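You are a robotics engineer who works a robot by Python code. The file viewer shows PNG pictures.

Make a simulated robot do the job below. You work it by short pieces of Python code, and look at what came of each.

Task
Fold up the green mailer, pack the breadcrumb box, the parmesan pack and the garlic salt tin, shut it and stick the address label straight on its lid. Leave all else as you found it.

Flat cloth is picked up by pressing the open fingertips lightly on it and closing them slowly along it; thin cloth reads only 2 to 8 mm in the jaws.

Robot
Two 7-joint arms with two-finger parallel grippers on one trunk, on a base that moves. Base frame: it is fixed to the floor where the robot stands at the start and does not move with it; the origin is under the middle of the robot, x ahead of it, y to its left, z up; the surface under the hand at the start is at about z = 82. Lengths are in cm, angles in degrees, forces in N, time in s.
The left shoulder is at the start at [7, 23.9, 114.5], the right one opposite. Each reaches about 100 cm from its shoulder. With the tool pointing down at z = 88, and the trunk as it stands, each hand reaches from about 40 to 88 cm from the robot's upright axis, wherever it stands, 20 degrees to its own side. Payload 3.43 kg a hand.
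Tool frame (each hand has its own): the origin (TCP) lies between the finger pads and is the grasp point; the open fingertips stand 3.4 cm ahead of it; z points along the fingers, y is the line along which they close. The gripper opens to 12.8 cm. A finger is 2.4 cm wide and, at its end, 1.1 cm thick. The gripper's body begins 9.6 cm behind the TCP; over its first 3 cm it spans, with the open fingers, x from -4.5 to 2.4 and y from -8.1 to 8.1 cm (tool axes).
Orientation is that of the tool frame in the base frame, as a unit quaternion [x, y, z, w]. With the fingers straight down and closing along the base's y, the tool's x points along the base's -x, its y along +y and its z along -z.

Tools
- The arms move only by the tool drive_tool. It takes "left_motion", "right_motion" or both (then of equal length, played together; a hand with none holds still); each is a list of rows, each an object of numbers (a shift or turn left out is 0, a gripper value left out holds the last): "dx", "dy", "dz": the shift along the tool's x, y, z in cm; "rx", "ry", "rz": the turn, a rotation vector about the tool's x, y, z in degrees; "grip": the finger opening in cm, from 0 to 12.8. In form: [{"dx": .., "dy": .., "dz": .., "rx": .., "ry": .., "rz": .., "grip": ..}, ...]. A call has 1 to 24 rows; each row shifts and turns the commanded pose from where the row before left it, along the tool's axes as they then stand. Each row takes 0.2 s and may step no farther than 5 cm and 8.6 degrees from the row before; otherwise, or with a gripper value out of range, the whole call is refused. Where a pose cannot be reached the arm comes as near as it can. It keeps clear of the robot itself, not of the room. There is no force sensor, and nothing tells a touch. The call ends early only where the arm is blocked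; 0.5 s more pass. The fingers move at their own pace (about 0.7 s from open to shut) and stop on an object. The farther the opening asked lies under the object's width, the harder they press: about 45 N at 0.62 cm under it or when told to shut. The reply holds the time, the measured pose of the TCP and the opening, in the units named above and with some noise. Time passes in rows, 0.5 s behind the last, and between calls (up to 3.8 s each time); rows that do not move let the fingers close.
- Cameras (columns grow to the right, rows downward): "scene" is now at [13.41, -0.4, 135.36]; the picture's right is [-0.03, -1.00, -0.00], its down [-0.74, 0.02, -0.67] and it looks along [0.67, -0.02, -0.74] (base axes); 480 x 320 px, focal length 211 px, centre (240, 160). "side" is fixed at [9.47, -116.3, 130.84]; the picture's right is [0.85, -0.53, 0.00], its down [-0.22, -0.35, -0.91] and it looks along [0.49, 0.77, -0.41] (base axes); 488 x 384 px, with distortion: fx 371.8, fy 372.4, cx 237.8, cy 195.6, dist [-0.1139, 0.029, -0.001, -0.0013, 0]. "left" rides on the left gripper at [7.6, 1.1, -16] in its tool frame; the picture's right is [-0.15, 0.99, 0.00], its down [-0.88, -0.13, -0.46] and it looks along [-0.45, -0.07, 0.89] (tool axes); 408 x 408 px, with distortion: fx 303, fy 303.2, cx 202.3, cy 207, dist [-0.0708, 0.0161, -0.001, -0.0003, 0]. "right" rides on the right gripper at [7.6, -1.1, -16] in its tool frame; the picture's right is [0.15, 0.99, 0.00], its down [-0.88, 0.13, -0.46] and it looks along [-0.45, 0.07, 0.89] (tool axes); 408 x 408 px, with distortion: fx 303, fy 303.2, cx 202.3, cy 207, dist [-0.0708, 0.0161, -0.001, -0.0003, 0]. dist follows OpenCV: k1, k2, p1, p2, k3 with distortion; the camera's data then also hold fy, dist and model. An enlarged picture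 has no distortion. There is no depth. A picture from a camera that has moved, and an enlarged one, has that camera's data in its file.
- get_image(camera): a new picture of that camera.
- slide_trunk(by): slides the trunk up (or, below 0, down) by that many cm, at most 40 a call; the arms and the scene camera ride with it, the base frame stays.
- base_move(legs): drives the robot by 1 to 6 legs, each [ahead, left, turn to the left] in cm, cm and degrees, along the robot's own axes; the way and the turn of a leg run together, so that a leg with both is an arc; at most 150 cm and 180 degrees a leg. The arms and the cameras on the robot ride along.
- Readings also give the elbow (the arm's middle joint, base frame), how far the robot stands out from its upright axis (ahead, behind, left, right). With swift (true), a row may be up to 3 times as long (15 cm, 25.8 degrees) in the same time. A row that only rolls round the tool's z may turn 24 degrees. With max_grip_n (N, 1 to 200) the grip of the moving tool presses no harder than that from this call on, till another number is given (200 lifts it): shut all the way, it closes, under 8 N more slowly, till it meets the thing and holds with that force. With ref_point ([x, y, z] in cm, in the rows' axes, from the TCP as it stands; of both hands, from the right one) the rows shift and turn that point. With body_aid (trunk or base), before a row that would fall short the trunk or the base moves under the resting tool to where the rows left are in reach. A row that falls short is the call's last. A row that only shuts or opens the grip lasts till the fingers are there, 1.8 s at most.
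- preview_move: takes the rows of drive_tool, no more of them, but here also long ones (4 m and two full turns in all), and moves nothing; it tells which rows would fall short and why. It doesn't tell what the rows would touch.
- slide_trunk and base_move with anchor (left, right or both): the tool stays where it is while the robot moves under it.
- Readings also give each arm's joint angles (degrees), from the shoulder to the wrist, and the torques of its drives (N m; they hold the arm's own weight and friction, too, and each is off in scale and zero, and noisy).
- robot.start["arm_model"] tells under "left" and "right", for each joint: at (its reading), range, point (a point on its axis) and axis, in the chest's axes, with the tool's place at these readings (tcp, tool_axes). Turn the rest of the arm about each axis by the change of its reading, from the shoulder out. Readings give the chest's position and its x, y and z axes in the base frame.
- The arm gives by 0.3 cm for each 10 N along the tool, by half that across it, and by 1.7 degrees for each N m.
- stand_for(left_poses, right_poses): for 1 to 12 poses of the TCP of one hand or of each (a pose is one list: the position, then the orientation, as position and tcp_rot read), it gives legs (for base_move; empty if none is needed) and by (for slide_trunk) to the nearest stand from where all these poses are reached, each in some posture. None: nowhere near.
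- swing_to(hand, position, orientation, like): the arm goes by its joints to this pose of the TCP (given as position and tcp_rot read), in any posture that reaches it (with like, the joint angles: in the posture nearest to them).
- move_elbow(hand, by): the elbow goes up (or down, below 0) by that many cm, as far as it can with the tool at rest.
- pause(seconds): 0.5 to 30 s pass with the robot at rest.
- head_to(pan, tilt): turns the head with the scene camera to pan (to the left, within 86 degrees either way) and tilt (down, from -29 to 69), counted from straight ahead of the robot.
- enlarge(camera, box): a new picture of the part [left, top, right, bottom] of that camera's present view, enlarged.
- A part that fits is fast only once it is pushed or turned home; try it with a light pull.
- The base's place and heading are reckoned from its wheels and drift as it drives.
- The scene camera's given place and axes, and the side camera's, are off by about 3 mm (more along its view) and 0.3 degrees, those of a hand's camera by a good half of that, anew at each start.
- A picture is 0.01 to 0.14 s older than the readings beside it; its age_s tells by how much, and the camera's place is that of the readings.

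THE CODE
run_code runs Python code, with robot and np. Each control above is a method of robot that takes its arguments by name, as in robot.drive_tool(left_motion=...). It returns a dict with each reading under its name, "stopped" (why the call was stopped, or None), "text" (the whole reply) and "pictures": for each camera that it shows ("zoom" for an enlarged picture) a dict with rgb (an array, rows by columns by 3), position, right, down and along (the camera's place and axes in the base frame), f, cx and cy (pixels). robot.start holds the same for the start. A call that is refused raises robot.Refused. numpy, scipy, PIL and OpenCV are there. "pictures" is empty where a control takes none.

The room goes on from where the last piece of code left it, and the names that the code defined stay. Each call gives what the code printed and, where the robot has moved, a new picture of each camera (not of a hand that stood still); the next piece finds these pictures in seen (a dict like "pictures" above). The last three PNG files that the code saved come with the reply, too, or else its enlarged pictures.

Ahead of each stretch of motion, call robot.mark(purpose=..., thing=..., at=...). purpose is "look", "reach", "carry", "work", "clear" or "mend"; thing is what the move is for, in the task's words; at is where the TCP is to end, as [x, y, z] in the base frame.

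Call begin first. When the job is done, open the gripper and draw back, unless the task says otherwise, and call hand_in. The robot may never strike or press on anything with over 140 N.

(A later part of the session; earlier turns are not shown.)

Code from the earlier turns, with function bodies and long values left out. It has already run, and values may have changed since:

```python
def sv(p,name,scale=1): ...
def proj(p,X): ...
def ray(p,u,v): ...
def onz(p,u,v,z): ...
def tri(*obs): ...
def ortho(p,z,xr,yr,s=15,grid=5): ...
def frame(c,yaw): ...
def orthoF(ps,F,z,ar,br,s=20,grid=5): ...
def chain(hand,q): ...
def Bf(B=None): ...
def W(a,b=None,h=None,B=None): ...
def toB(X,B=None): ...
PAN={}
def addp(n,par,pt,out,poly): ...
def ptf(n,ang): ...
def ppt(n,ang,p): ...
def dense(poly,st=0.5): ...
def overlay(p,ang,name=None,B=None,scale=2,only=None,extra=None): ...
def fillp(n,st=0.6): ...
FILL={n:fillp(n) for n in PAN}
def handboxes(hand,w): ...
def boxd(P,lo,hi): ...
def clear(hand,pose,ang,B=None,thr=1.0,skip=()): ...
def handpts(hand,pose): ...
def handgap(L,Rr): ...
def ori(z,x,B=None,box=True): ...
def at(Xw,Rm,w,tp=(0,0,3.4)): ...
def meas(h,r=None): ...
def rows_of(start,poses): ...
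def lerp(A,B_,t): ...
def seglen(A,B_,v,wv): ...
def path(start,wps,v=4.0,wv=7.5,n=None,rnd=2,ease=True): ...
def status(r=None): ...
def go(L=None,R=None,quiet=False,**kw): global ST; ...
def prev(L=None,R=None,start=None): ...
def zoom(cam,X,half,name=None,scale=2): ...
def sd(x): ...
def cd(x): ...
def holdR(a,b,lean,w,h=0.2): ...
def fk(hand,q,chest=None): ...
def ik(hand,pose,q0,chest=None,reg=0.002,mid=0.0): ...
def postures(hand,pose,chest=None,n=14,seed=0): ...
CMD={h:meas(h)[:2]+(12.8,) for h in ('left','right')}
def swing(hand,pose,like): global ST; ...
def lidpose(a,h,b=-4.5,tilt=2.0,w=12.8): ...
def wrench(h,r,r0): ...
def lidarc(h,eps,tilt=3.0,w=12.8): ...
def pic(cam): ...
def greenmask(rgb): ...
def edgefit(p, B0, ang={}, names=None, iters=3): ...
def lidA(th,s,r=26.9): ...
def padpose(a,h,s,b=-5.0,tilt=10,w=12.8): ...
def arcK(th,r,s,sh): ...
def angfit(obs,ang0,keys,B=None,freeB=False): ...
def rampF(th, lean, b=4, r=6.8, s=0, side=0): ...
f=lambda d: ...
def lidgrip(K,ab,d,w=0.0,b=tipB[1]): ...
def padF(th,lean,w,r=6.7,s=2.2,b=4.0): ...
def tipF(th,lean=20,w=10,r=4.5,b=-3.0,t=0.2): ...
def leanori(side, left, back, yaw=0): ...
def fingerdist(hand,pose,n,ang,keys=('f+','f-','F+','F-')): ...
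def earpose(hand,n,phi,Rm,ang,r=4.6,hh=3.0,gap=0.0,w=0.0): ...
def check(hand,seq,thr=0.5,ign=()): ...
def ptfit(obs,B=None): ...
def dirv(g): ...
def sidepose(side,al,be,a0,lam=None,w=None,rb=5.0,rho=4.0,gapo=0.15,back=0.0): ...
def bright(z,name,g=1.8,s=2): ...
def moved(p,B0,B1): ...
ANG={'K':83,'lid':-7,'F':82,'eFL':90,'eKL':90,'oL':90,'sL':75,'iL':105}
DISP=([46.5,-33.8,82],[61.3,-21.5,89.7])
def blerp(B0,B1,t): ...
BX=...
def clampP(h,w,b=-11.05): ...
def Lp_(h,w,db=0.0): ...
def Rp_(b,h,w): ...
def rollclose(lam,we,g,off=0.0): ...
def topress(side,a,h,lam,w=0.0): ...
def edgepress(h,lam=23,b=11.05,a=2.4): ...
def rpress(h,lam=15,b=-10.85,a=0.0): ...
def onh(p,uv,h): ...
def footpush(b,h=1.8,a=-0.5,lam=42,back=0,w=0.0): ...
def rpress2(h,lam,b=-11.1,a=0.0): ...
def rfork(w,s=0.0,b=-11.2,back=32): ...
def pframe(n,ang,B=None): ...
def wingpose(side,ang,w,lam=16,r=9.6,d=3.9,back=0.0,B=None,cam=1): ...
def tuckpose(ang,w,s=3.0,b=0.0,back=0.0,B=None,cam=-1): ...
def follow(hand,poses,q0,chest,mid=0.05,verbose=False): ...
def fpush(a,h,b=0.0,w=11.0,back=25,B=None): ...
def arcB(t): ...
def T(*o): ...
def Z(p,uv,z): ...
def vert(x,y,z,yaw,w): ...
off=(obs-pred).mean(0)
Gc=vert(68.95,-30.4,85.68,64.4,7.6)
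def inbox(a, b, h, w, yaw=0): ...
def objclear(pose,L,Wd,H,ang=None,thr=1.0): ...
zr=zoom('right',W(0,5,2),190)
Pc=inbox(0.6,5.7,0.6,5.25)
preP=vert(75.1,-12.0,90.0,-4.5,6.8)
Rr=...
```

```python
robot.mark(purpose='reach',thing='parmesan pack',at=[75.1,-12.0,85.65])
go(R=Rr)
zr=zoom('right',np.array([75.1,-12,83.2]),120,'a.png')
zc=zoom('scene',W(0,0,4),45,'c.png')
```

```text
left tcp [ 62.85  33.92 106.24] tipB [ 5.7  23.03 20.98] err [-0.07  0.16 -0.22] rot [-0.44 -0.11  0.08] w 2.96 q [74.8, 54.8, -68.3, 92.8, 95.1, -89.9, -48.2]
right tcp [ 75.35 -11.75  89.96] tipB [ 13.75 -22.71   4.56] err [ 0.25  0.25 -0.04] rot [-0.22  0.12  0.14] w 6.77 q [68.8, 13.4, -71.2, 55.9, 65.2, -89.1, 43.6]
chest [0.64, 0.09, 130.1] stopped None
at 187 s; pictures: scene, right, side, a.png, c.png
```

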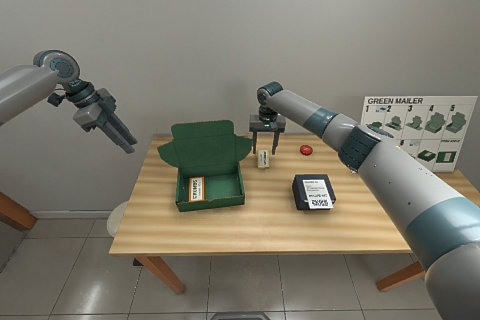

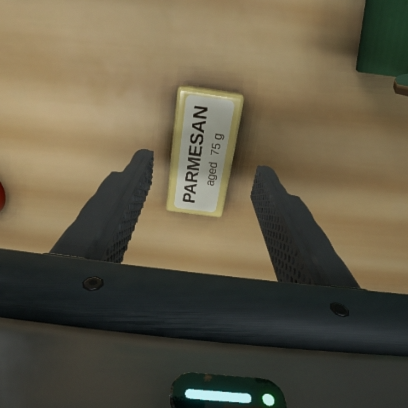

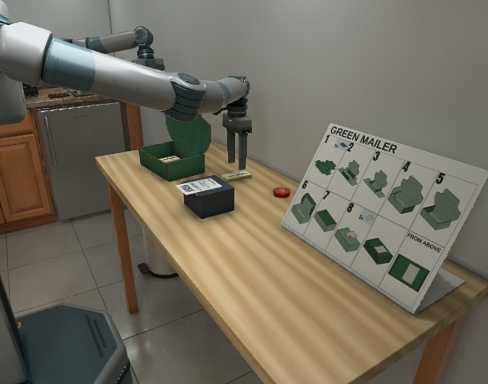

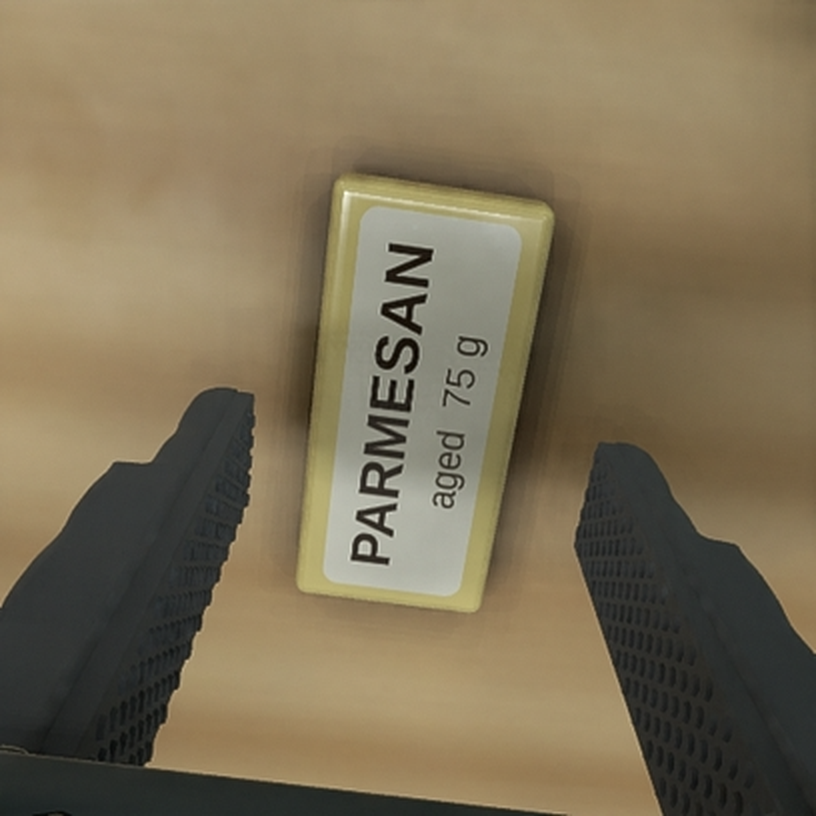

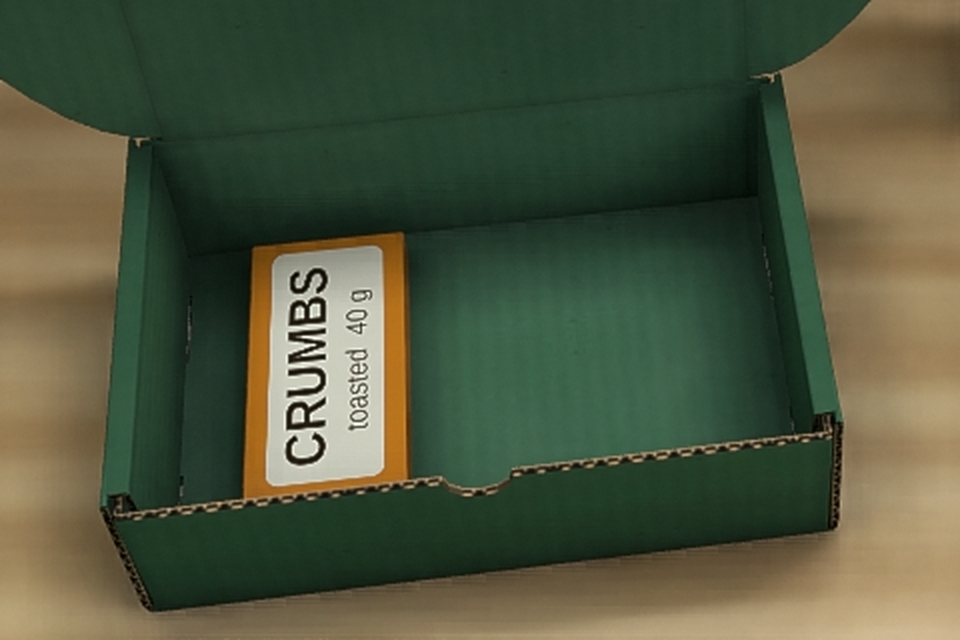

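```python
pm=meas('right')
P=np.array([Z(zr,np.array(uv)-off,83.1) for uv in [(335,178),(295,592),(479,615),(557,208)]])
c=P.mean(0); yw=np.degrees(np.arctan2(*(P[1]-P[0]+P[2]-P[3])[[1,0]])); d=c-pm[0]
print(c,yw,np.linalg.norm(P[1]-P[0]),np.linalg.norm(P[3]-P[0]),d)
tg=CMD['right'][0][:2]+d[:2]*0.8
Gp=vert(tg[0],tg[1],85.6,yw,6.8)
robot.mark(purpose='reach',thing='parmesan pack',at=[float(x) for x in Gp[0]])
go(R=path(CMD['right'],[Gp],v=2.5)+[(Gp[0],Gp[1],4.4)])
Rr=path(CMD['right'],[vert(tg[0],tg[1]-0.5,92,yw,4.4),vert(72,-17.5,95.5,yw,4.4),vert(61,-16.5,96.5,0,4.4),inbox(0,-10,11,4.4),inbox(0.7,-1.15,10,4.4),inbox(1.1,-1.15,3.2,4.4)],v=4.2)
print(len(Rr))
for p in Rr: print(p[0].round(1),clear('right',p,ANG,thr=1.5),objclear(p,9.9,4.75,1.2,thr=1.5),round(float(boxd(handpts('right',p),*DISP).min()),1))
r=prev(R=Rr)
```

```text
[ 75.45 -11.82  83.1 ] -3.748504046353254 10.1421546034361 4.817572002575572 [ 0.1  -0.07 -6.86]
left tcp [ 62.85  33.96 106.23] tipB [ 5.71 23.07 20.97] err [-0.07  0.2  -0.23] rot [-0.44 -0.11  0.08] w 2.96 q [74.8, 54.8, -68.3, 92.7, 95.1, -89.9, -48.2]
right tcp [ 75.19 -11.82  85.62] tipB [ 13.58 -22.75   0.22] err [0.01 0.23 0.02] rot [-0.11  0.23 -0.15] w 4.74 q [66.0, 11.7, -71.4, 51.1, 63.7, -85.1, 40.5]
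chest [0.62, 0.1, 130.1] stopped None
14
[ 75.2 -12.2  87.6] [] [] 13.5
[ 74.9 -13.   91.4] [] [] 13.1
[ 73.3 -15.4  94. ] [] [] 11.0
[ 70.1 -17.   95.5] [] [] 7.9
[ 66.2 -17.   96. ] [] [] 4.8
[ 62.7 -15.3  96.3] [] [] 4.4
[ 61.1 -11.7  96.4] [] [] 7.3
[60.7 -7.8 96.4] [] [] 10.9
[60.5 -3.8 96.4] [] [] 14.7
[60.4  0.1 96.2] [] [] 18.5
[60.3  4.1 95.9] [] [] 22.4
[60.3  7.6 94.4] [] [] 25.7
[60.5  8.4 90.6] [] [('K', 1.47)] 25.2
[60.6  8.4 88.6] [] [('K', 1.32)] 24.5
every row is in reach
at 189 s; pictures: scene, right, side
```

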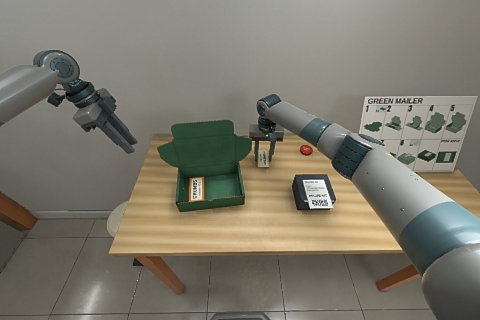

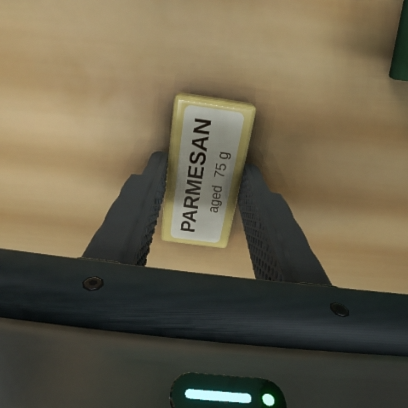

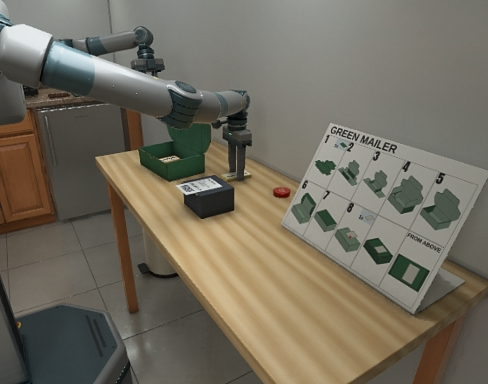

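```python
robot.mark(purpose='carry',thing='parmesan pack',at=[float(x) for x in inbox(1.1,-1.15,0.5,4.4)[0]])
go(R=Rr)
zr=zoom('right',W(0,0,2),190,'a.png')
zc=zoom('scene',W(0,0,4),45,'c.png')
```

```text
left tcp [ 62.86  33.92 106.24] tipB [ 5.71 23.02 20.98] err [-0.06  0.16 -0.22] rot [-0.44 -0.11  0.08] w 2.96 q [75.1, 54.7, -68.3, 92.8, 95.1, -90.1, -48.1]
right tcp [60.49  8.46 88.4 ] tipB [ 0.96 -1.12  3.  ] err [-0.14  0.02 -0.2 ] rot [-0.01  0.11 -0.04] w 4.74 q [64.1, 2.3, -77.9, 76.0, 62.1, -93.4, 64.4]
chest [0.59, 0.23, 129.84] stopped None
at 192 s; pictures: scene, right, side, a.png, c.png
```

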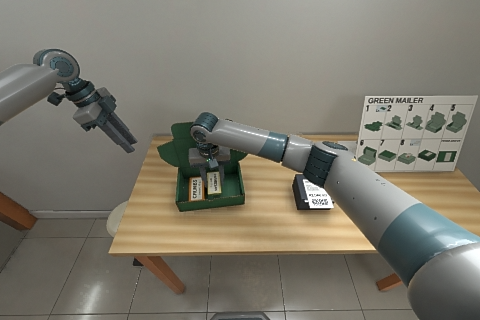

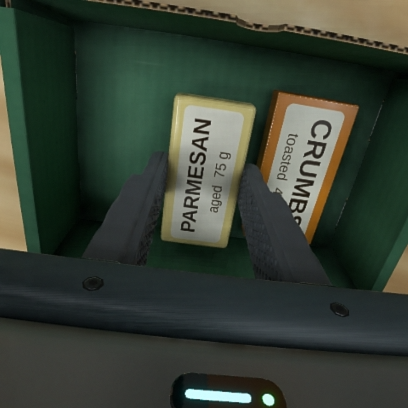

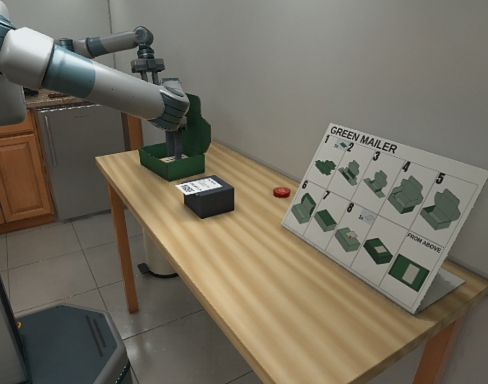

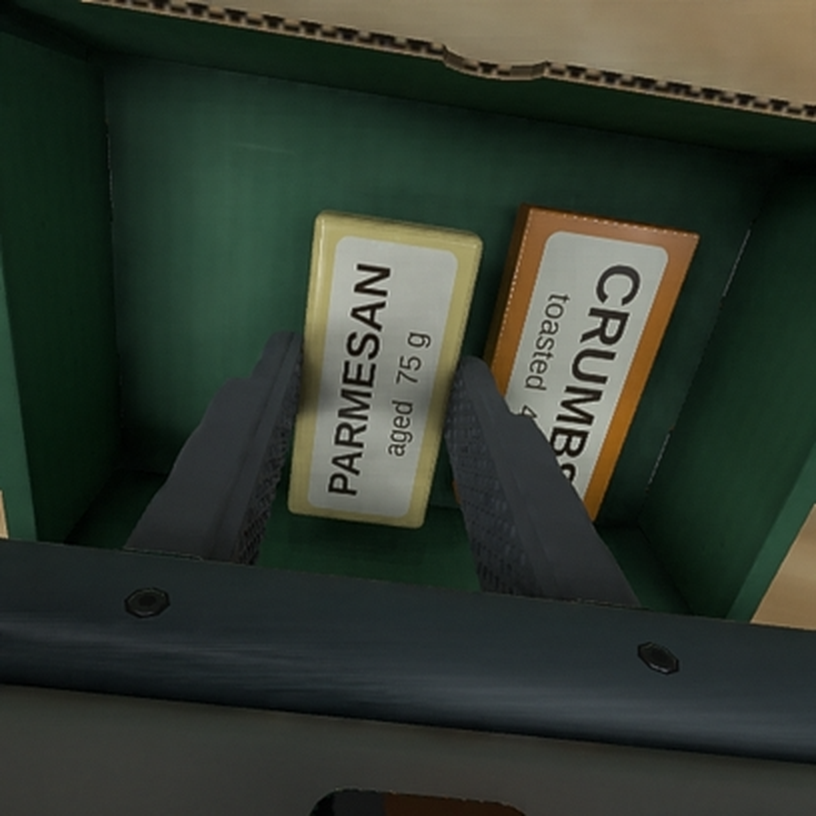

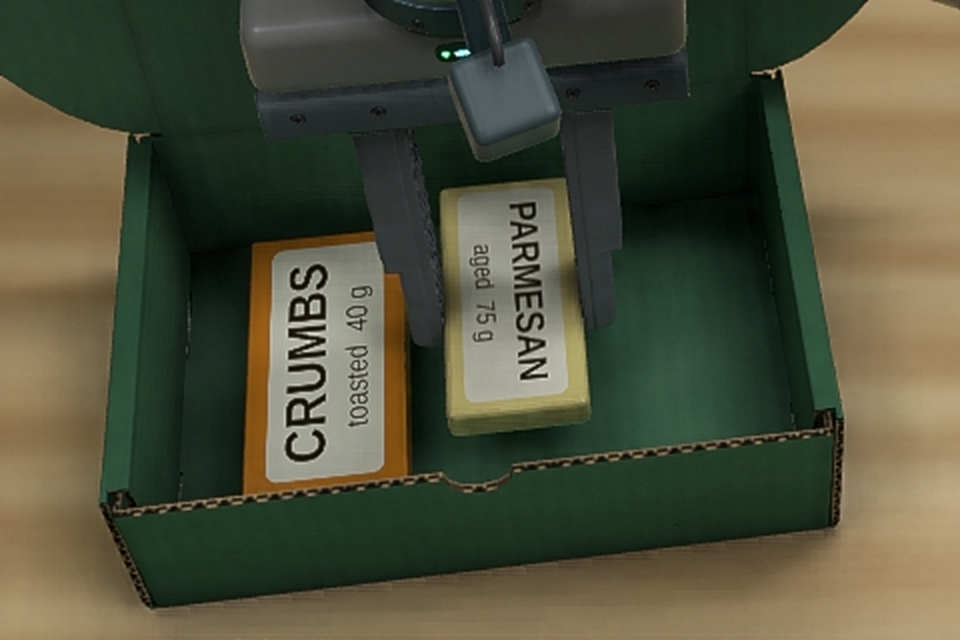

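```python
pm=meas('right')
ys=[((Z(zr,np.array(uv)-off*0.63,83.8)-pm[0])@pm[1]).round(2) for uv in [(531,207),(500,350),(699,234)]]
print(ys,[toB(Z(zr,np.array(uv)-off*0.63,82.25)) for uv in [(108,150),(113,220),(745,250),(660,460)]])
db=float(np.clip(min(ys[0][1],ys[1][1])-3.5-0.4,-0.4,0.3)); print('db',db)
bP=-1.15+db
Pp=inbox(1.1,bP,0.52,4.4)
robot.mark(purpose='carry',thing='parmesan pack',at=[float(x) for x in Pp[0]])
ok=go(R=path(CMD['right'],[Pp],v=2.0)+[(Pp[0],Pp[1],5.4)])
preT=vert(79.5,-32.0,89.8,52,7.6)
Rr=path(CMD['right'],[inbox(0.9,bP,10.5,5.4),inbox(-0.5,-12,11,6),vert(63,-19,96.5,18,7),vert(77,-30,95,50,7.6),preT],v=4.3)
print(len(Rr))
for p in Rr: print(p[0].round(1),clear('right',p,ANG,thr=1.5),round(float(boxd(handpts('right',p),*DISP).min()),1))
r=prev(R=Rr+[vert(79.5,-32.0,85.65,52,7.6)])
```

```text
[array([5.8 , 4.18, 4.61]), array([1.06, 4.36, 4.6 ]), array([5.8 , 9.73, 4.61])] [array([ -4.4 , -10.59,   0.25]), array([ -2.23, -10.53,   0.25]), array([-4.44, 11.26,  0.25]), array([ 4.04, 11.32,  0.25])]
db 0.2799999999999997
left tcp [ 62.86  33.95 106.22] tipB [ 5.72 23.05 20.96] err [-0.06  0.19 -0.24] rot [-0.44 -0.11  0.08] w 2.96 q [75.0, 54.7, -68.3, 92.7, 95.1, -90.1, -48.1]
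right tcp [60.54  8.76 85.91] tipB [ 1.03 -0.83  0.51] err [-0.06  0.04 -0.01] rot [-0.13  0.34 -0.04] w 5.43 q [62.4, 1.4, -78.7, 73.4, 60.6, -91.4, 63.2]
chest [0.58, 0.25, 129.84] stopped None
15
[60.6  8.7 88. ] [] 24.5
[60.5  8.5 92.2] [] 25.7
[60.3  6.3 95.5] [] 23.9
[60.2  2.2 96.2] [] 19.8
[60.4 -2.  96.3] [] 15.6
[60.8 -6.2 96.4] [] 11.4
[ 61.5 -10.3  96.4] [] 7.5
[ 62.5 -14.4  96.4] [] 4.3
[ 64.3 -18.2  96.3] [] 4.4
[ 66.8 -21.5  96.1] [] 4.9
[ 69.8 -24.3  95.8] [] 5.6
[ 73.  -26.9  95.3] [] 8.0
[ 76.2 -29.4  94.3] [] 10.6
[ 78.6 -31.3  91.6] [] 12.5
[ 79.5 -32.   89.8] [] 13.1
every row is in reach
at 194 s; pictures: scene, right, side
```

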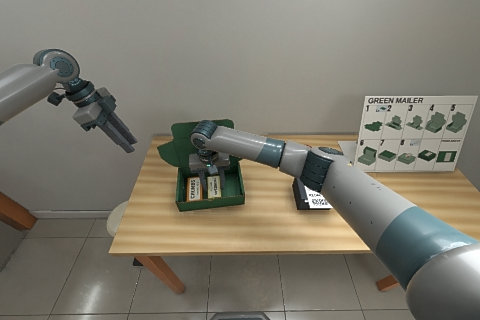

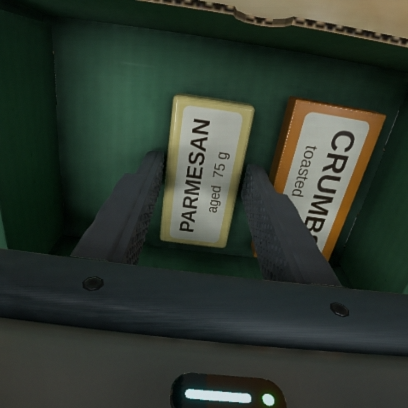

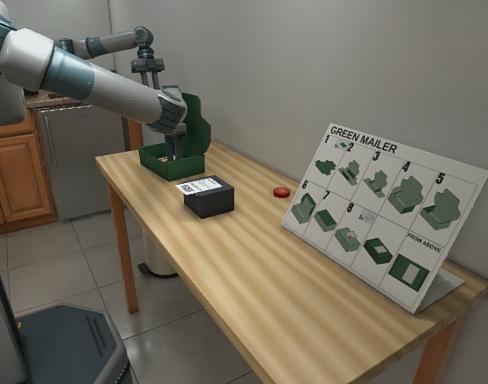

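```python
robot.mark(purpose='reach',thing='garlic salt tin',at=[79.5,-32.0,85.65])
go(R=Rr)
zr=zoom('right',np.array([79.5,-32,83.5]),110,'a.png')
zc=zoom('scene',W(0,0,4),45,'c.png')
```

```text
left tcp [ 62.86  33.92 106.23] tipB [ 5.71 23.02 20.97] err [-0.06  0.16 -0.23] rot [-0.44 -0.11  0.08] w 2.96 q [75.0, 54.8, -68.2, 92.7, 95.2, -90.1, -48.2]
right tcp [ 79.43 -31.59  89.77] tipB [ 15.85 -42.83   4.37] err [-0.07  0.41 -0.03] rot [0.11 0.31 0.21] w 7.51 q [72.2, 22.7, -72.5, 39.8, 71.7, -83.9, -36.6]
chest [0.63, 0.21, 129.98] stopped None
at 198 s; pictures: scene, right, side, a.png, c.png
```

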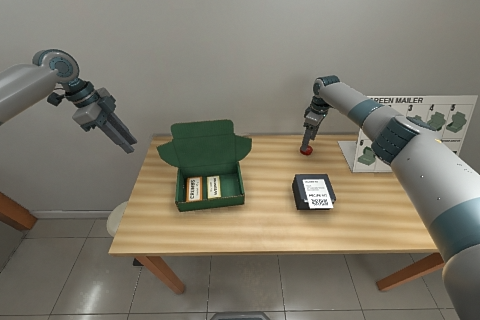

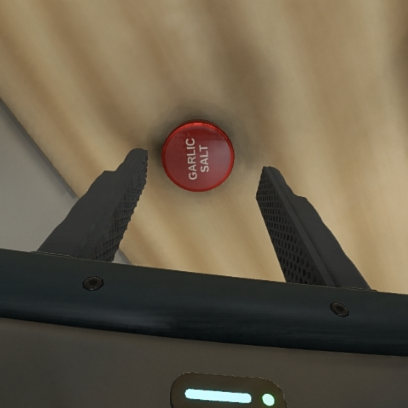

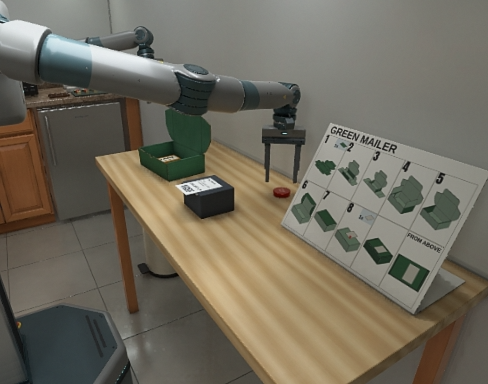

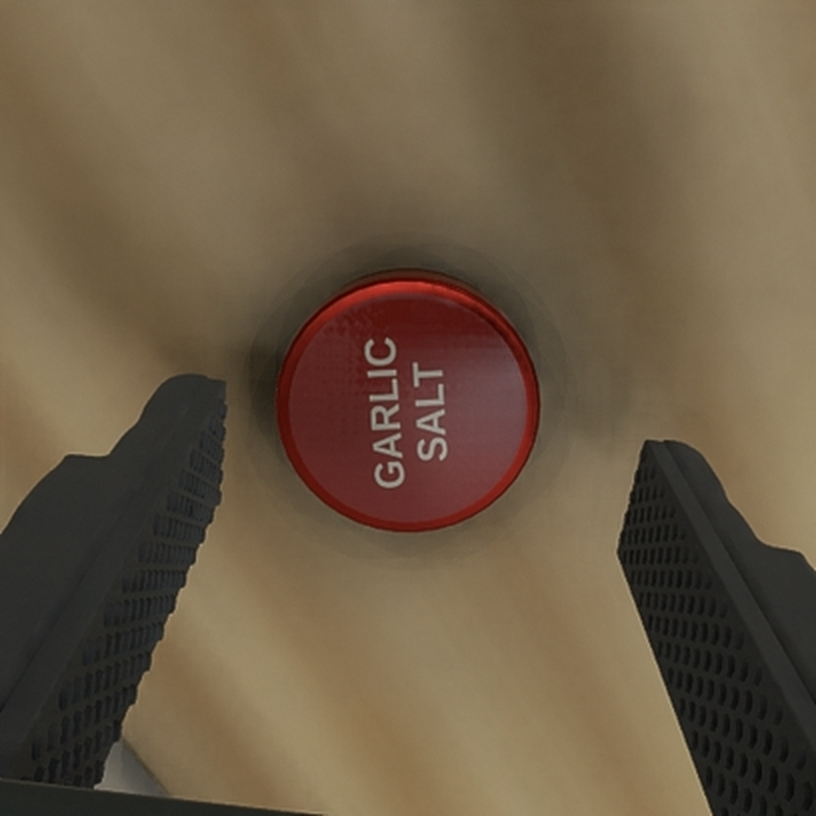

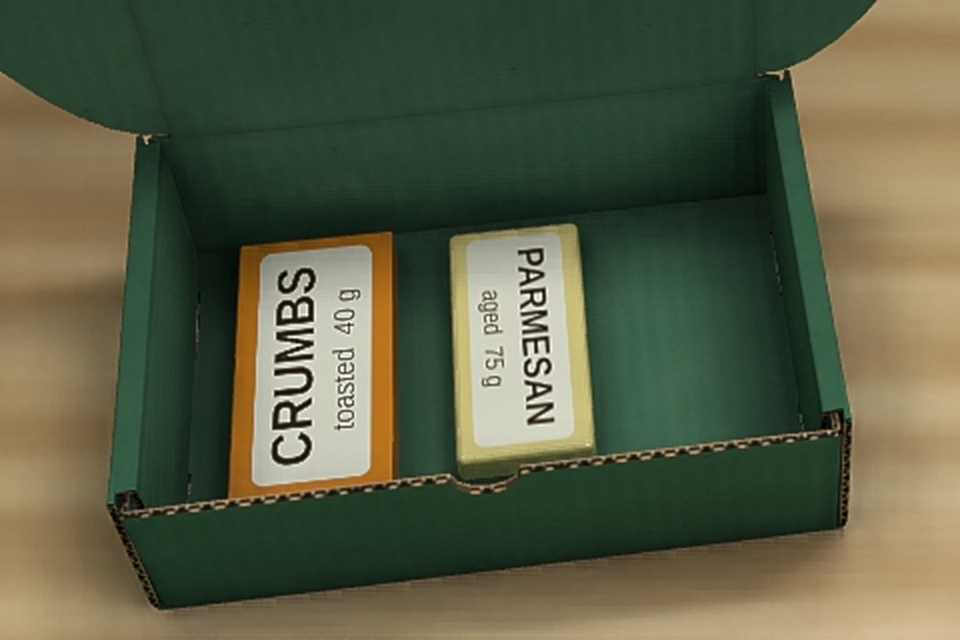

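```python
pm=meas('right')
o2=off*816/220/(816/240)
P=np.array([Z(zr,np.array(uv)-o2,83.5) for uv in [(277,405),(540,405),(408,279),(408,532)]])
c=P.mean(0); d=c-pm[0]; print(c,d,np.linalg.norm(P[0]-P[1]),np.linalg.norm(P[2]-P[3]))
tg=CMD['right'][0][:2]+d[:2]
Gt=vert(tg[0],tg[1],85.65,52,7.6)
robot.mark(purpose='reach',thing='garlic salt tin',at=[float(x) for x in Gt[0]])
go(R=path(CMD['right'],[Gt],v=2.5)+[(Gt[0],Gt[1],5.15)])
Rr=path(CMD['right'],[vert(tg[0]-0.5,tg[1],95,55,5.15),vert(62,-18,97,80,5.15),inbox(-1.5,-12,11,5.15,90),inbox(-1.0,-6.6,9.5,5.15,90),inbox(-0.8,-6.6,3.0,5.15,90)],v=4.2)
print(len(Rr))
for p in Rr: print(p[0].round(1),clear('right',p,ANG,thr=1.5),objclear(p,5.55,5.55,1.55,thr=1.2),round(float(boxd(handpts('right',p),*DISP).min()),1))
r=prev(R=Rr)
zr=zoom('right',CMD['right'][0]+[0,0,-2.5],130,'a.png')
```

```text
[ 79.53 -31.85  83.5 ] [ 0.1  -0.26 -6.27] 5.60266008249653 5.621254308426185
left tcp [ 62.87  33.93 106.23] tipB [ 5.72 23.03 20.97] err [-0.05  0.17 -0.23] rot [-0.44 -0.11  0.08] w 2.96 q [75.0, 54.8, -68.2, 92.7, 95.2, -90.1, -48.2]
right tcp [ 79.58 -32.08  85.75] tipB [ 15.97 -43.34   0.35] err [-0.02  0.18  0.1 ] rot [0.   0.   0.21] w 5.44 q [69.8, 20.0, -72.0, 32.9, 70.6, -79.6, -40.5]
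chest [0.63, 0.21, 129.98] stopped None
15
[ 79.5 -32.3  87.6] [] [] 13.6
[ 79.  -32.   91.5] [] [] 13.7
[ 76.9 -30.3  94.2] [] [] 11.9
[ 73.9 -27.9  95.4] [] [] 9.1
[ 70.9 -25.4  96. ] [] [] 6.4
[ 67.9 -22.8  96.3] [] [] 4.2
[ 65.2 -19.9  96.6] [] [] 3.7
[ 62.9 -16.6  96.7] [] [] 5.5
[ 61.2 -13.   96.8] [] [] 8.3
[60.3 -9.1 96.7] [] [] 11.8
[59.7 -5.2 96.4] [] [] 15.3
[59.2 -1.3 96. ] [] [] 18.9
[59.1  2.2 94.2] [] [] 22.1
[59.2  2.8 90.4] [] [] 21.0
[59.3  2.8 88.4] [] [] 19.6
every row is in reach
at 200 s; pictures: scene, right, side, a.png
```

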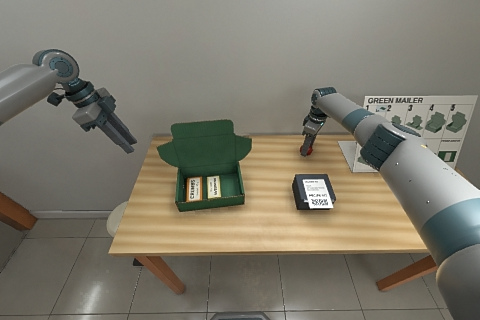

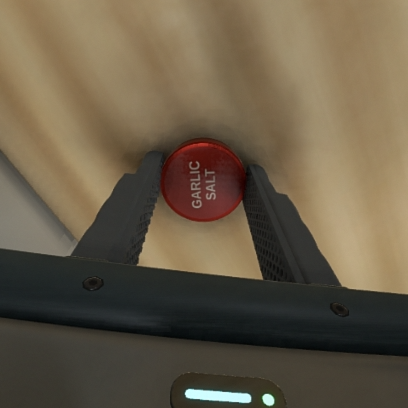

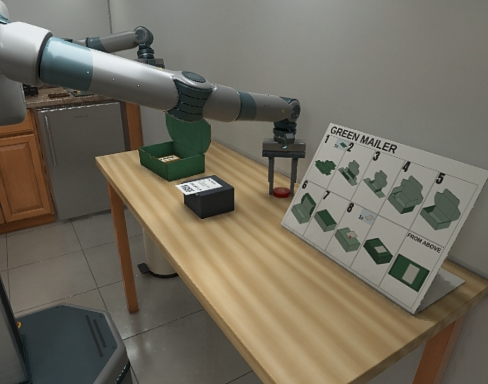

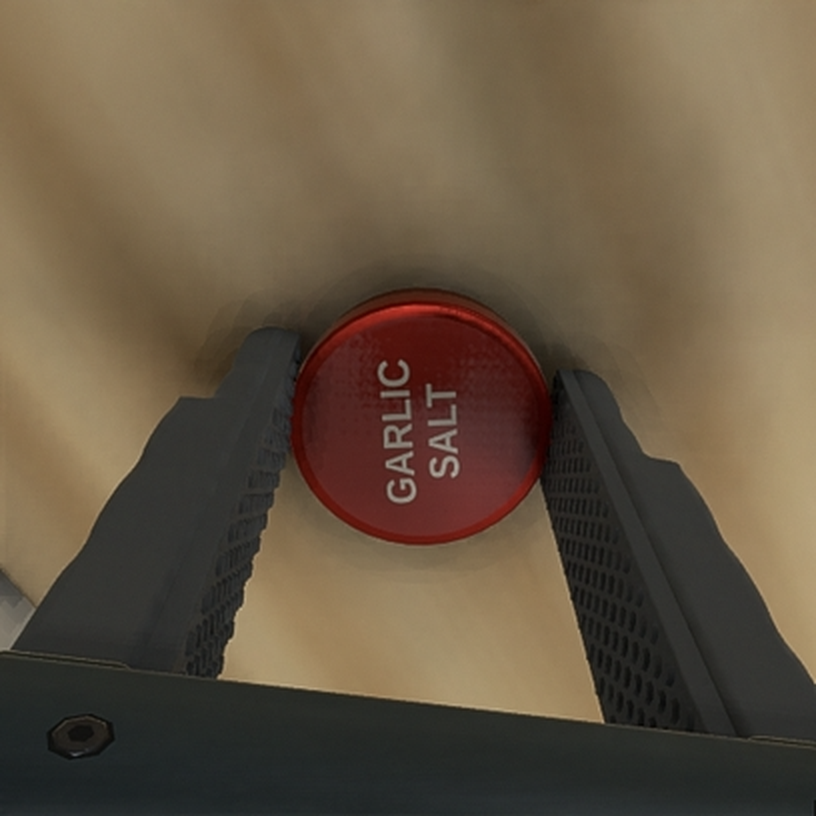

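```python
robot.mark(purpose='carry',thing='garlic salt tin',at=[float(x) for x in inbox(-0.8,-6.6,0.6,5.15,90)[0]])
go(R=Rr)
zr=zoom('right',W(-0.8,-6,2),150,'a.png')
zc=zoom('scene',W(0,0,4),45,'c.png')
```

```text
left tcp [ 62.87  33.96 106.22] tipB [ 5.73 23.06 20.96] err [-0.05  0.2  -0.24] rot [-0.44 -0.11  0.08] w 2.96 q [75.0, 54.7, -68.2, 92.7, 95.2, -90.1, -48.1]
right tcp [59.49  2.79 88.25] tipB [-0.59 -6.65  2.85] err [ 0.22 -0.04 -0.15] rot [ 0.16  0.01 -0.23] w 5.44 q [66.8, 10.8, -83.4, 85.5, 66.8, -89.8, -22.2]
chest [0.58, 0.22, 129.82] stopped None
at 204 s; pictures: scene, right, side, a.png, c.png
```

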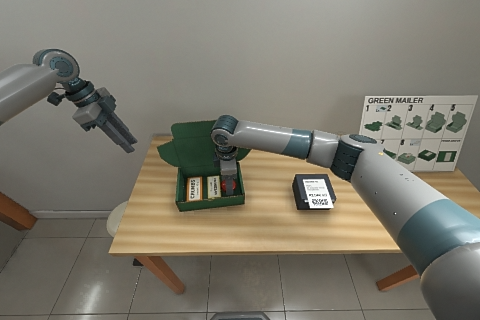

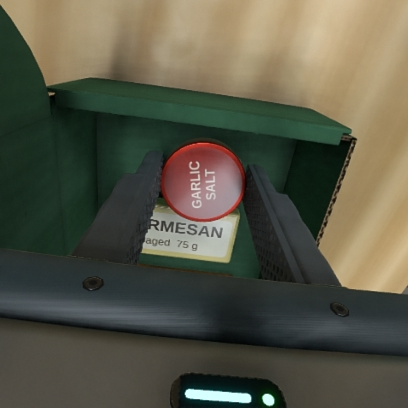

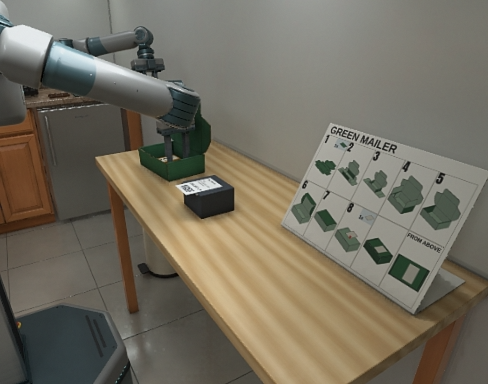

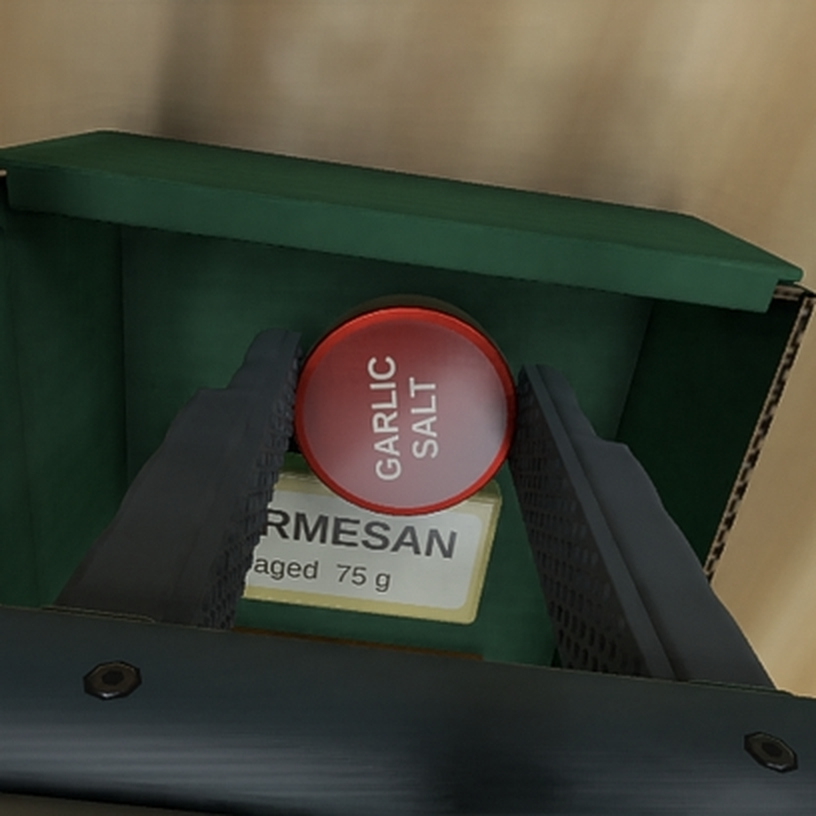

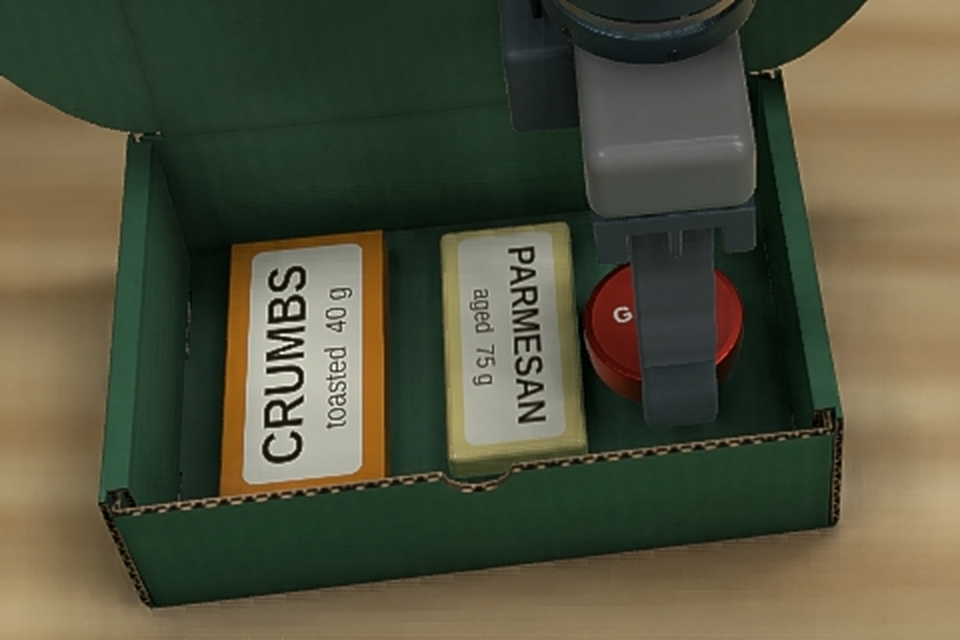

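```python
Pt=inbox(-0.9,-6.55,0.58,5.15,90)
robot.mark(purpose='carry',thing='garlic salt tin',at=[float(x) for x in Pt[0]])
ok=go(R=path(CMD['right'],[Pt],v=2.0)+[(Pt[0],Pt[1],6.8)])
ANG.update(F=86.5)
def dmin(hand,pose,ang,names):
    c=[x for x in clear(hand,pose,ang,thr=9) if x[0] in names]
    return min([x[2] for x in c]+[9])
for tr in (50,56,62):
  for lam,r_,d_ in ((16,9.6,3.9),(20,9.6,3.9),(24,9.6,3.6),(24,9.2,3.2),(28,9.6,3.4)):
    A1=dict(ANG,tuck=tr,wL=95,wR=95,lid=55)
    p=wingpose(-1,A1,1.5,lam=lam,r=r_,d=d_)
    print(tr,lam,r_,d_,'tuck',dmin('right',p,A1,['tuck']),'walls',dmin('right',p,A1,['sR','oR','iR','F']),'lid',dmin('right',p,A1,['lid']),'lowest',round(handpts('right',p)[:,2].min()-82,1),'lean',round(np.degrees(np.arccos(-p[1][2,2]))))
```

```text
left tcp [ 62.86  33.96 106.22] tipB [ 5.72 23.06 20.96] err [-0.06  0.2  -0.24] rot [-0.44 -0.11  0.08] w 2.96 q [75.0, 54.7, -68.3, 92.7, 95.2, -90.1, -48.1]
right tcp [59.41  2.78 86.03] tipB [-0.68 -6.66  0.63] err [ 0.24 -0.09  0.05] rot [-0.01  0.16 -0.14] w 6.82 q [65.1, 10.4, -84.2, 83.7, 65.5, -88.1, -23.1]
chest [0.57, 0.21, 129.82] stopped None
50 16 9.6 3.9 tuck 0.04 walls 1.12 lid 2.5 lowest 5.9 lean 70
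50 20 9.6 3.9 tuck 0.65 walls 1.09 lid 2.52 lowest 4.5 lean 74
50 24 9.6 3.6 tuck 0.98 walls 1.31 lid 2.25 lowest 3.3 lean 78
50 24 9.2 3.2 tuck 0.78 walls 1.4 lid 1.85 lowest 3.4 lean 78
50 28 9.6 3.4 tuck 1.4 walls 1.47 lid 2.08 lowest 2.1 lean 82
56 16 9.6 3.9 tuck -0.34 walls 1.12 lid 2.5 lowest 5.9 lean 70
56 20 9.6 3.9 tuck 0.11 walls 1.09 lid 2.52 lowest 4.5 lean 74
56 24 9.6 3.6 tuck 0.42 walls 1.31 lid 2.25 lowest 3.3 lean 78
56 24 9.2 3.2 tuck 0.22 walls 1.4 lid 1.85 lowest 3.4 lean 78
56 28 9.6 3.4 tuck 0.81 walls 1.47 lid 2.08 lowest 2.1 lean 82
62 16 9.6 3.9 tuck -0.72 walls 1.12 lid 2.5 lowest 5.9 lean 70
62 20 9.6 3.9 tuck -0.34 walls 1.09 lid 2.52 lowest 4.5 lean 74
62 24 9.6 3.6 tuck -0.11 walls 1.31 lid 2.25 lowest 3.3 lean 78
62 24 9.2 3.2 tuck -0.31 walls 1.4 lid 1.85 lowest 3.4 lean 78
62 28 9.6 3.4 tuck 0.27 walls 1.47 lid 2.08 lowest 2.1 lean 82
at 205 s; pictures: scene, right, side
```

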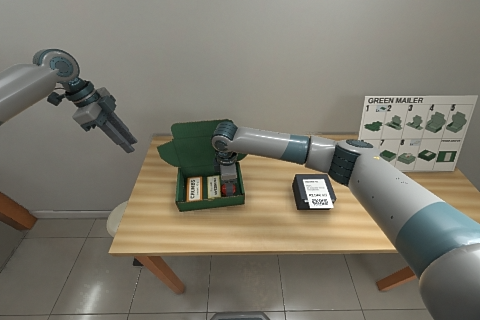

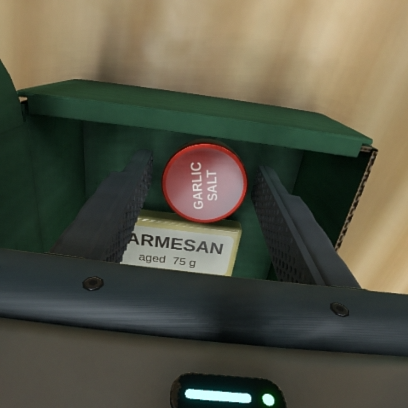

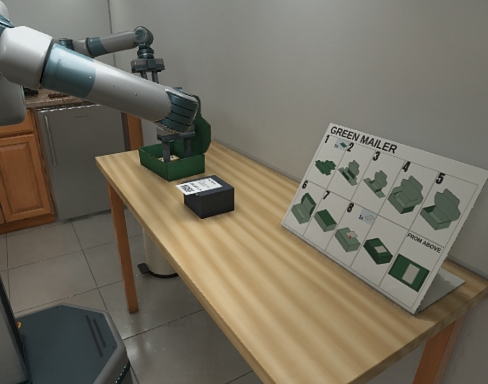

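```python
robot.mark(purpose='clear',thing='garlic salt tin',at=[float(x) for x in CMD['right'][0]+[0,0,11]])
ST=robot.slide_trunk(by=11); print(ST['stopped'])
for h_ in ('left','right'): CMD[h_]=(CMD[h_][0]+np.array([0,0,11.0]),CMD[h_][1],CMD[h_][2])
status()
zc=zoom('scene',W(0,0,12),60); zs=zoom('side',W(3,0,14),60)
overlay(zc,ANG,'a.png',only=['lid','tuck','wL','wR','F']); overlay(zs,ANG,'b.png',only=['lid','tuck','wL','wR','F'])
zl=zoom('left',W(6,8,16),110); overlay(zl,ANG,'c.png',only=['lid','tuck','wL','wR','F'])
```

```text
None
left tcp [ 62.87  34.   117.18] tipB [ 5.73 23.1  31.92] err [-0.05  0.24 -0.28] rot [-0.44 -0.11  0.08] w 2.96 q [75.0, 54.8, -68.1, 92.8, 95.2, -90.2, -48.1]
right tcp [59.36  2.95 96.78] tipB [-0.71 -6.49 11.38] err [ 0.19  0.08 -0.2 ] rot [-0.01  0.16 -0.14] w 6.82 q [65.4, 10.4, -84.8, 83.8, 65.8, -87.7, -22.9]
chest [0.64, 0.28, 140.77] stopped None
at 207 s; pictures: scene, right, left, side, a.png, b.png, c.png
```

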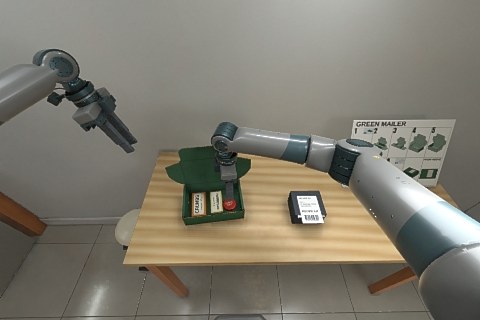

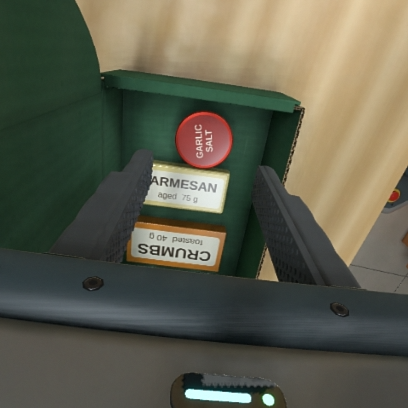

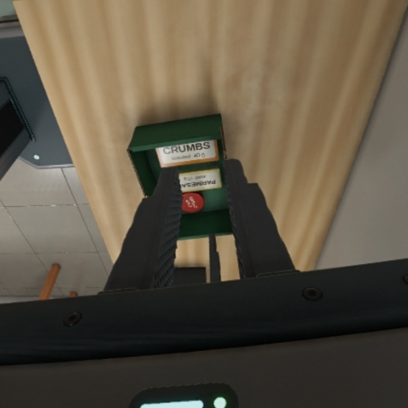

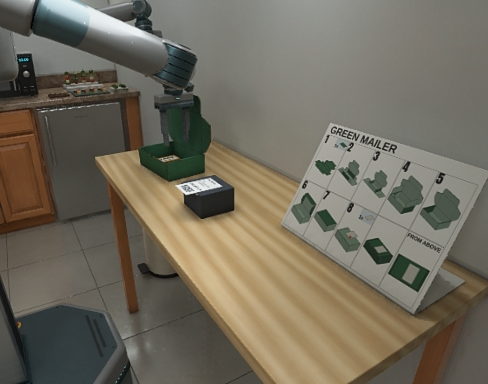

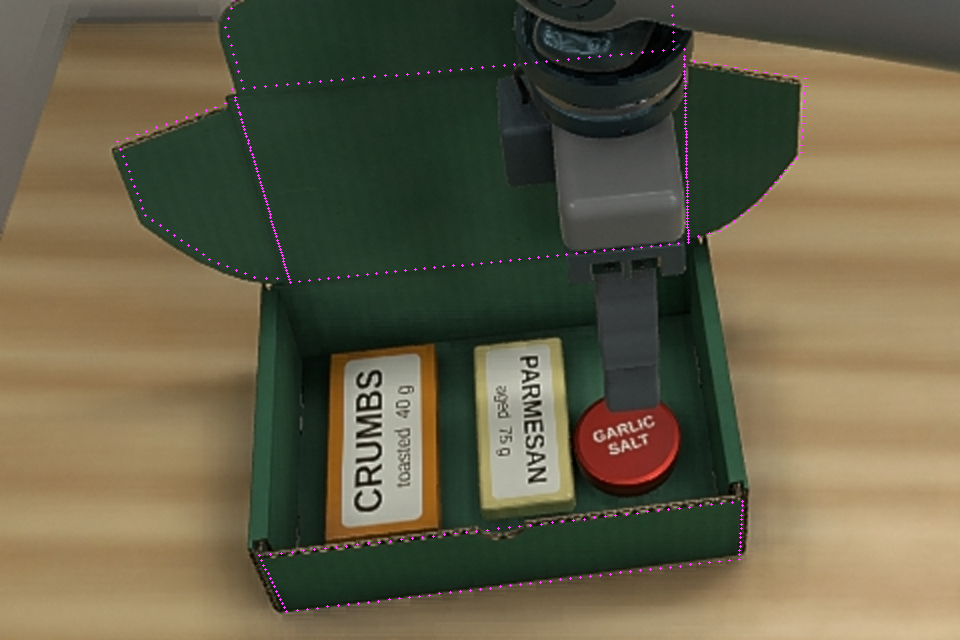

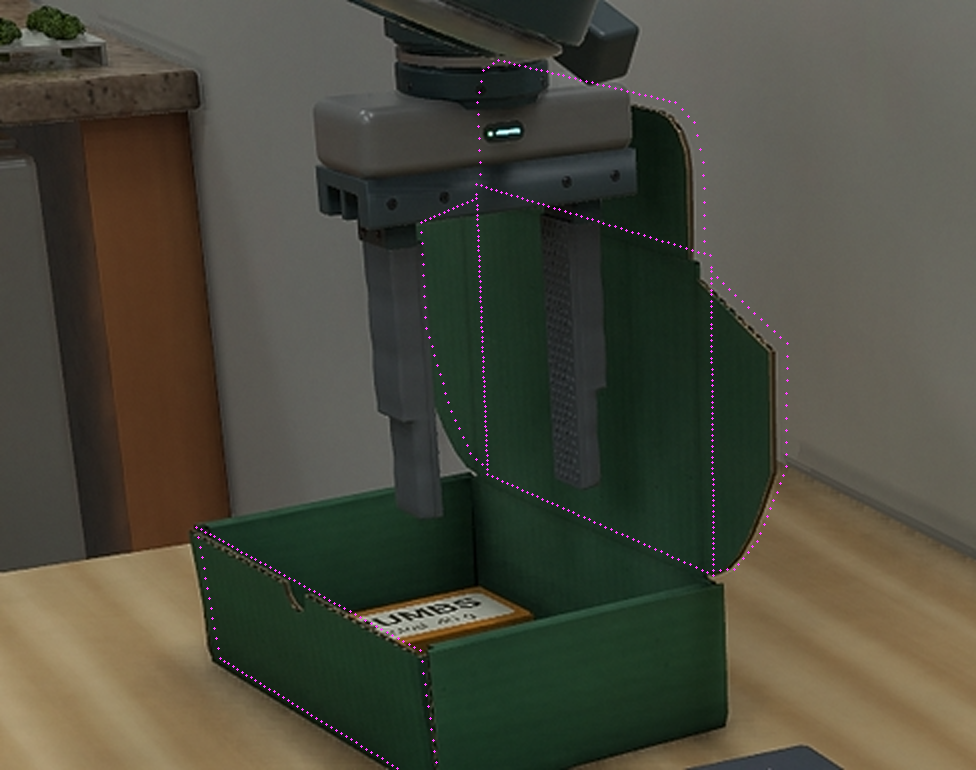

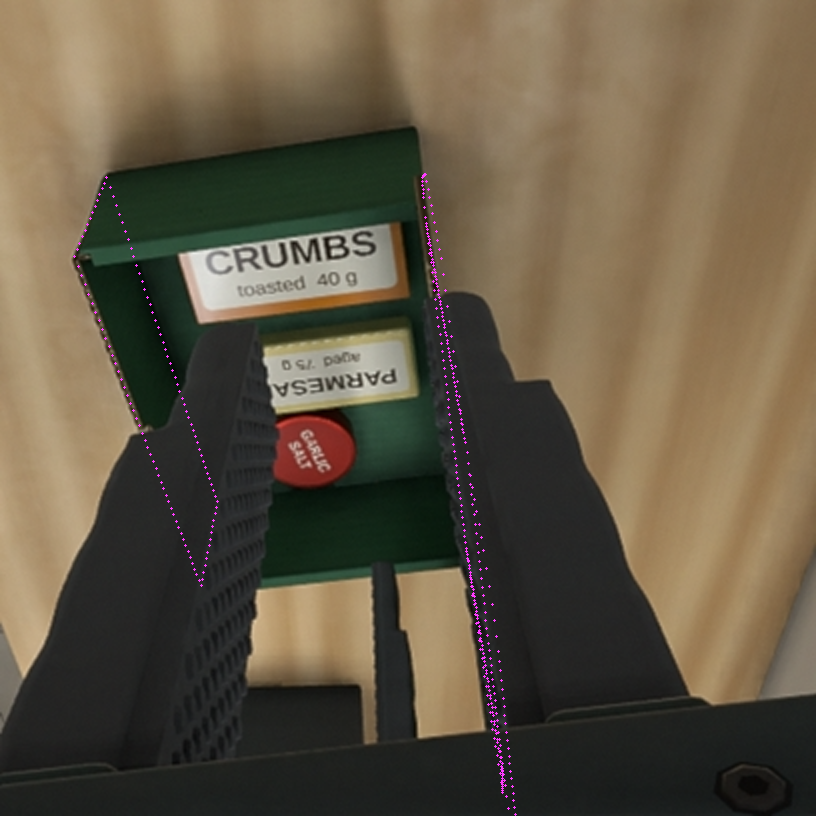

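```python
ANG.update(K=90.5,lid=-1,tuck=0,wL=0,wR=0)
Tpre=tuckpose(ANG,3.2,s=3.1,b=-12.8)
Rr=path(CMD['right'],[inbox(-0.5,-10,22,5,90),Tpre],v=4.0)
LAM=21; WR,WD=9.6,4.1
WLpre=wingpose(1,ANG,2.6,lam=LAM,r=WR,d=WD,back=4.5)
Lp=path(CMD['left'],[WLpre],v=3.0,n=len(Rr))
for p,l in zip(Rr,Lp): print(toB(p[0]+p[1][:,2]*3.4).round(1),clear('right',p,ANG,thr=1.2),clear('left',l,ANG,thr=1.0),round(handgap(l,p)[0],1))
Tg=tuckpose(ANG,3.2,s=3.1,b=-5.5)
fold=[tuckpose(dict(ANG,tuck=t),0.08,s=3.1,b=-5.5) for t in np.linspace(0,82,12)[1:]]
print([round(handgap(WLpre,p)[0],1) for p in fold])
r=prev(R=Rr+path(Tpre,[Tg])+fold,L=Lp)
```

```text
[-0.8 -7.1 13.4] [] [] 23.7
[-0.7 -8.3 17. ] [] [] 23.6
[ 0.1 -9.6 20.4] [] [] 24.3
[  2.5 -11.   22.8] [('tuck', 'F-', 1.09)] [] 24.8
[  5.8 -12.2  24. ] [('tuck', 'f-', 0.91)] [] 25.0
[  7.5 -12.8  24.6] [] [] 25.2
[17.8, 17.8, 17.7, 17.7, 17.7, 17.8, 17.9, 18.1, 18.5, 19.1, 19.4]
every row is in reach
at 207 s; pictures: scene, side
```

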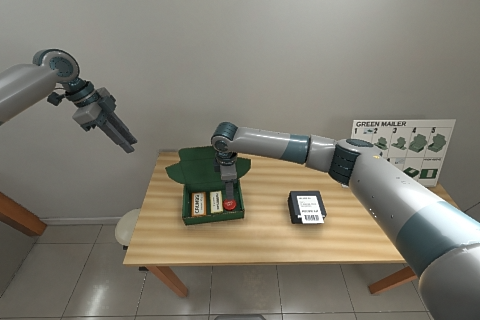

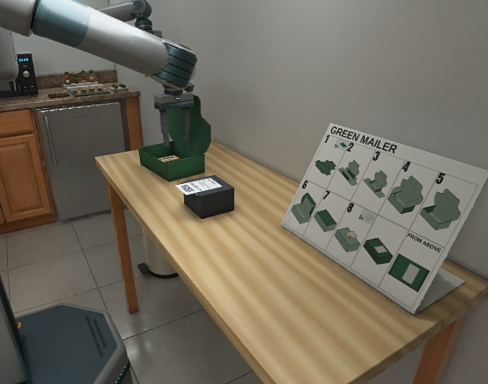

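```python
Rr=path(CMD['right'],[inbox(-0.5,-12.5,22.5,4.5,90),Tpre],v=4.0)
Lp=path(CMD['left'],[WLpre],v=3.0,n=len(Rr))
print([clear('right',p,ANG,thr=1.3) for p in Rr])
robot.mark(purpose='reach',thing='green mailer',at=[float(x) for x in Tpre[0]])
go(L=Lp,R=Rr)
zr=zoom('right',W(7.5,-8,24),120); overlay(zr,ANG,'a.png',only=['lid','tuck','wR'])
zl=zoom('left',W(7.5,14,18),120); overlay(zl,ANG,'b.png',only=['lid','tuck','wL'])
```

```text
[[], [], [], [], [], []]
left tcp [ 65.14  27.46 105.79] tipB [ 7.46 16.1  20.62] err [-0.06 -0.11 -0.13] rot [-0.18 -0.24  0.23] w 2.67 q [64.1, 48.3, -69.0, 89.0, 88.9, -76.3, -48.5]
right tcp [ 68.34  -2.47 109.94] tipB [  7.66 -12.76  24.54] err [ 0.12  0.04 -0.06] rot [ 0.18  0.16 -0.23] w 3.2 q [76.7, 12.6, -78.5, 74.9, 75.5, -94.6, -35.2]
chest [0.53, 0.19, 141.06] stopped None
at 209 s; pictures: scene, right, left, side, a.png, b.png
```

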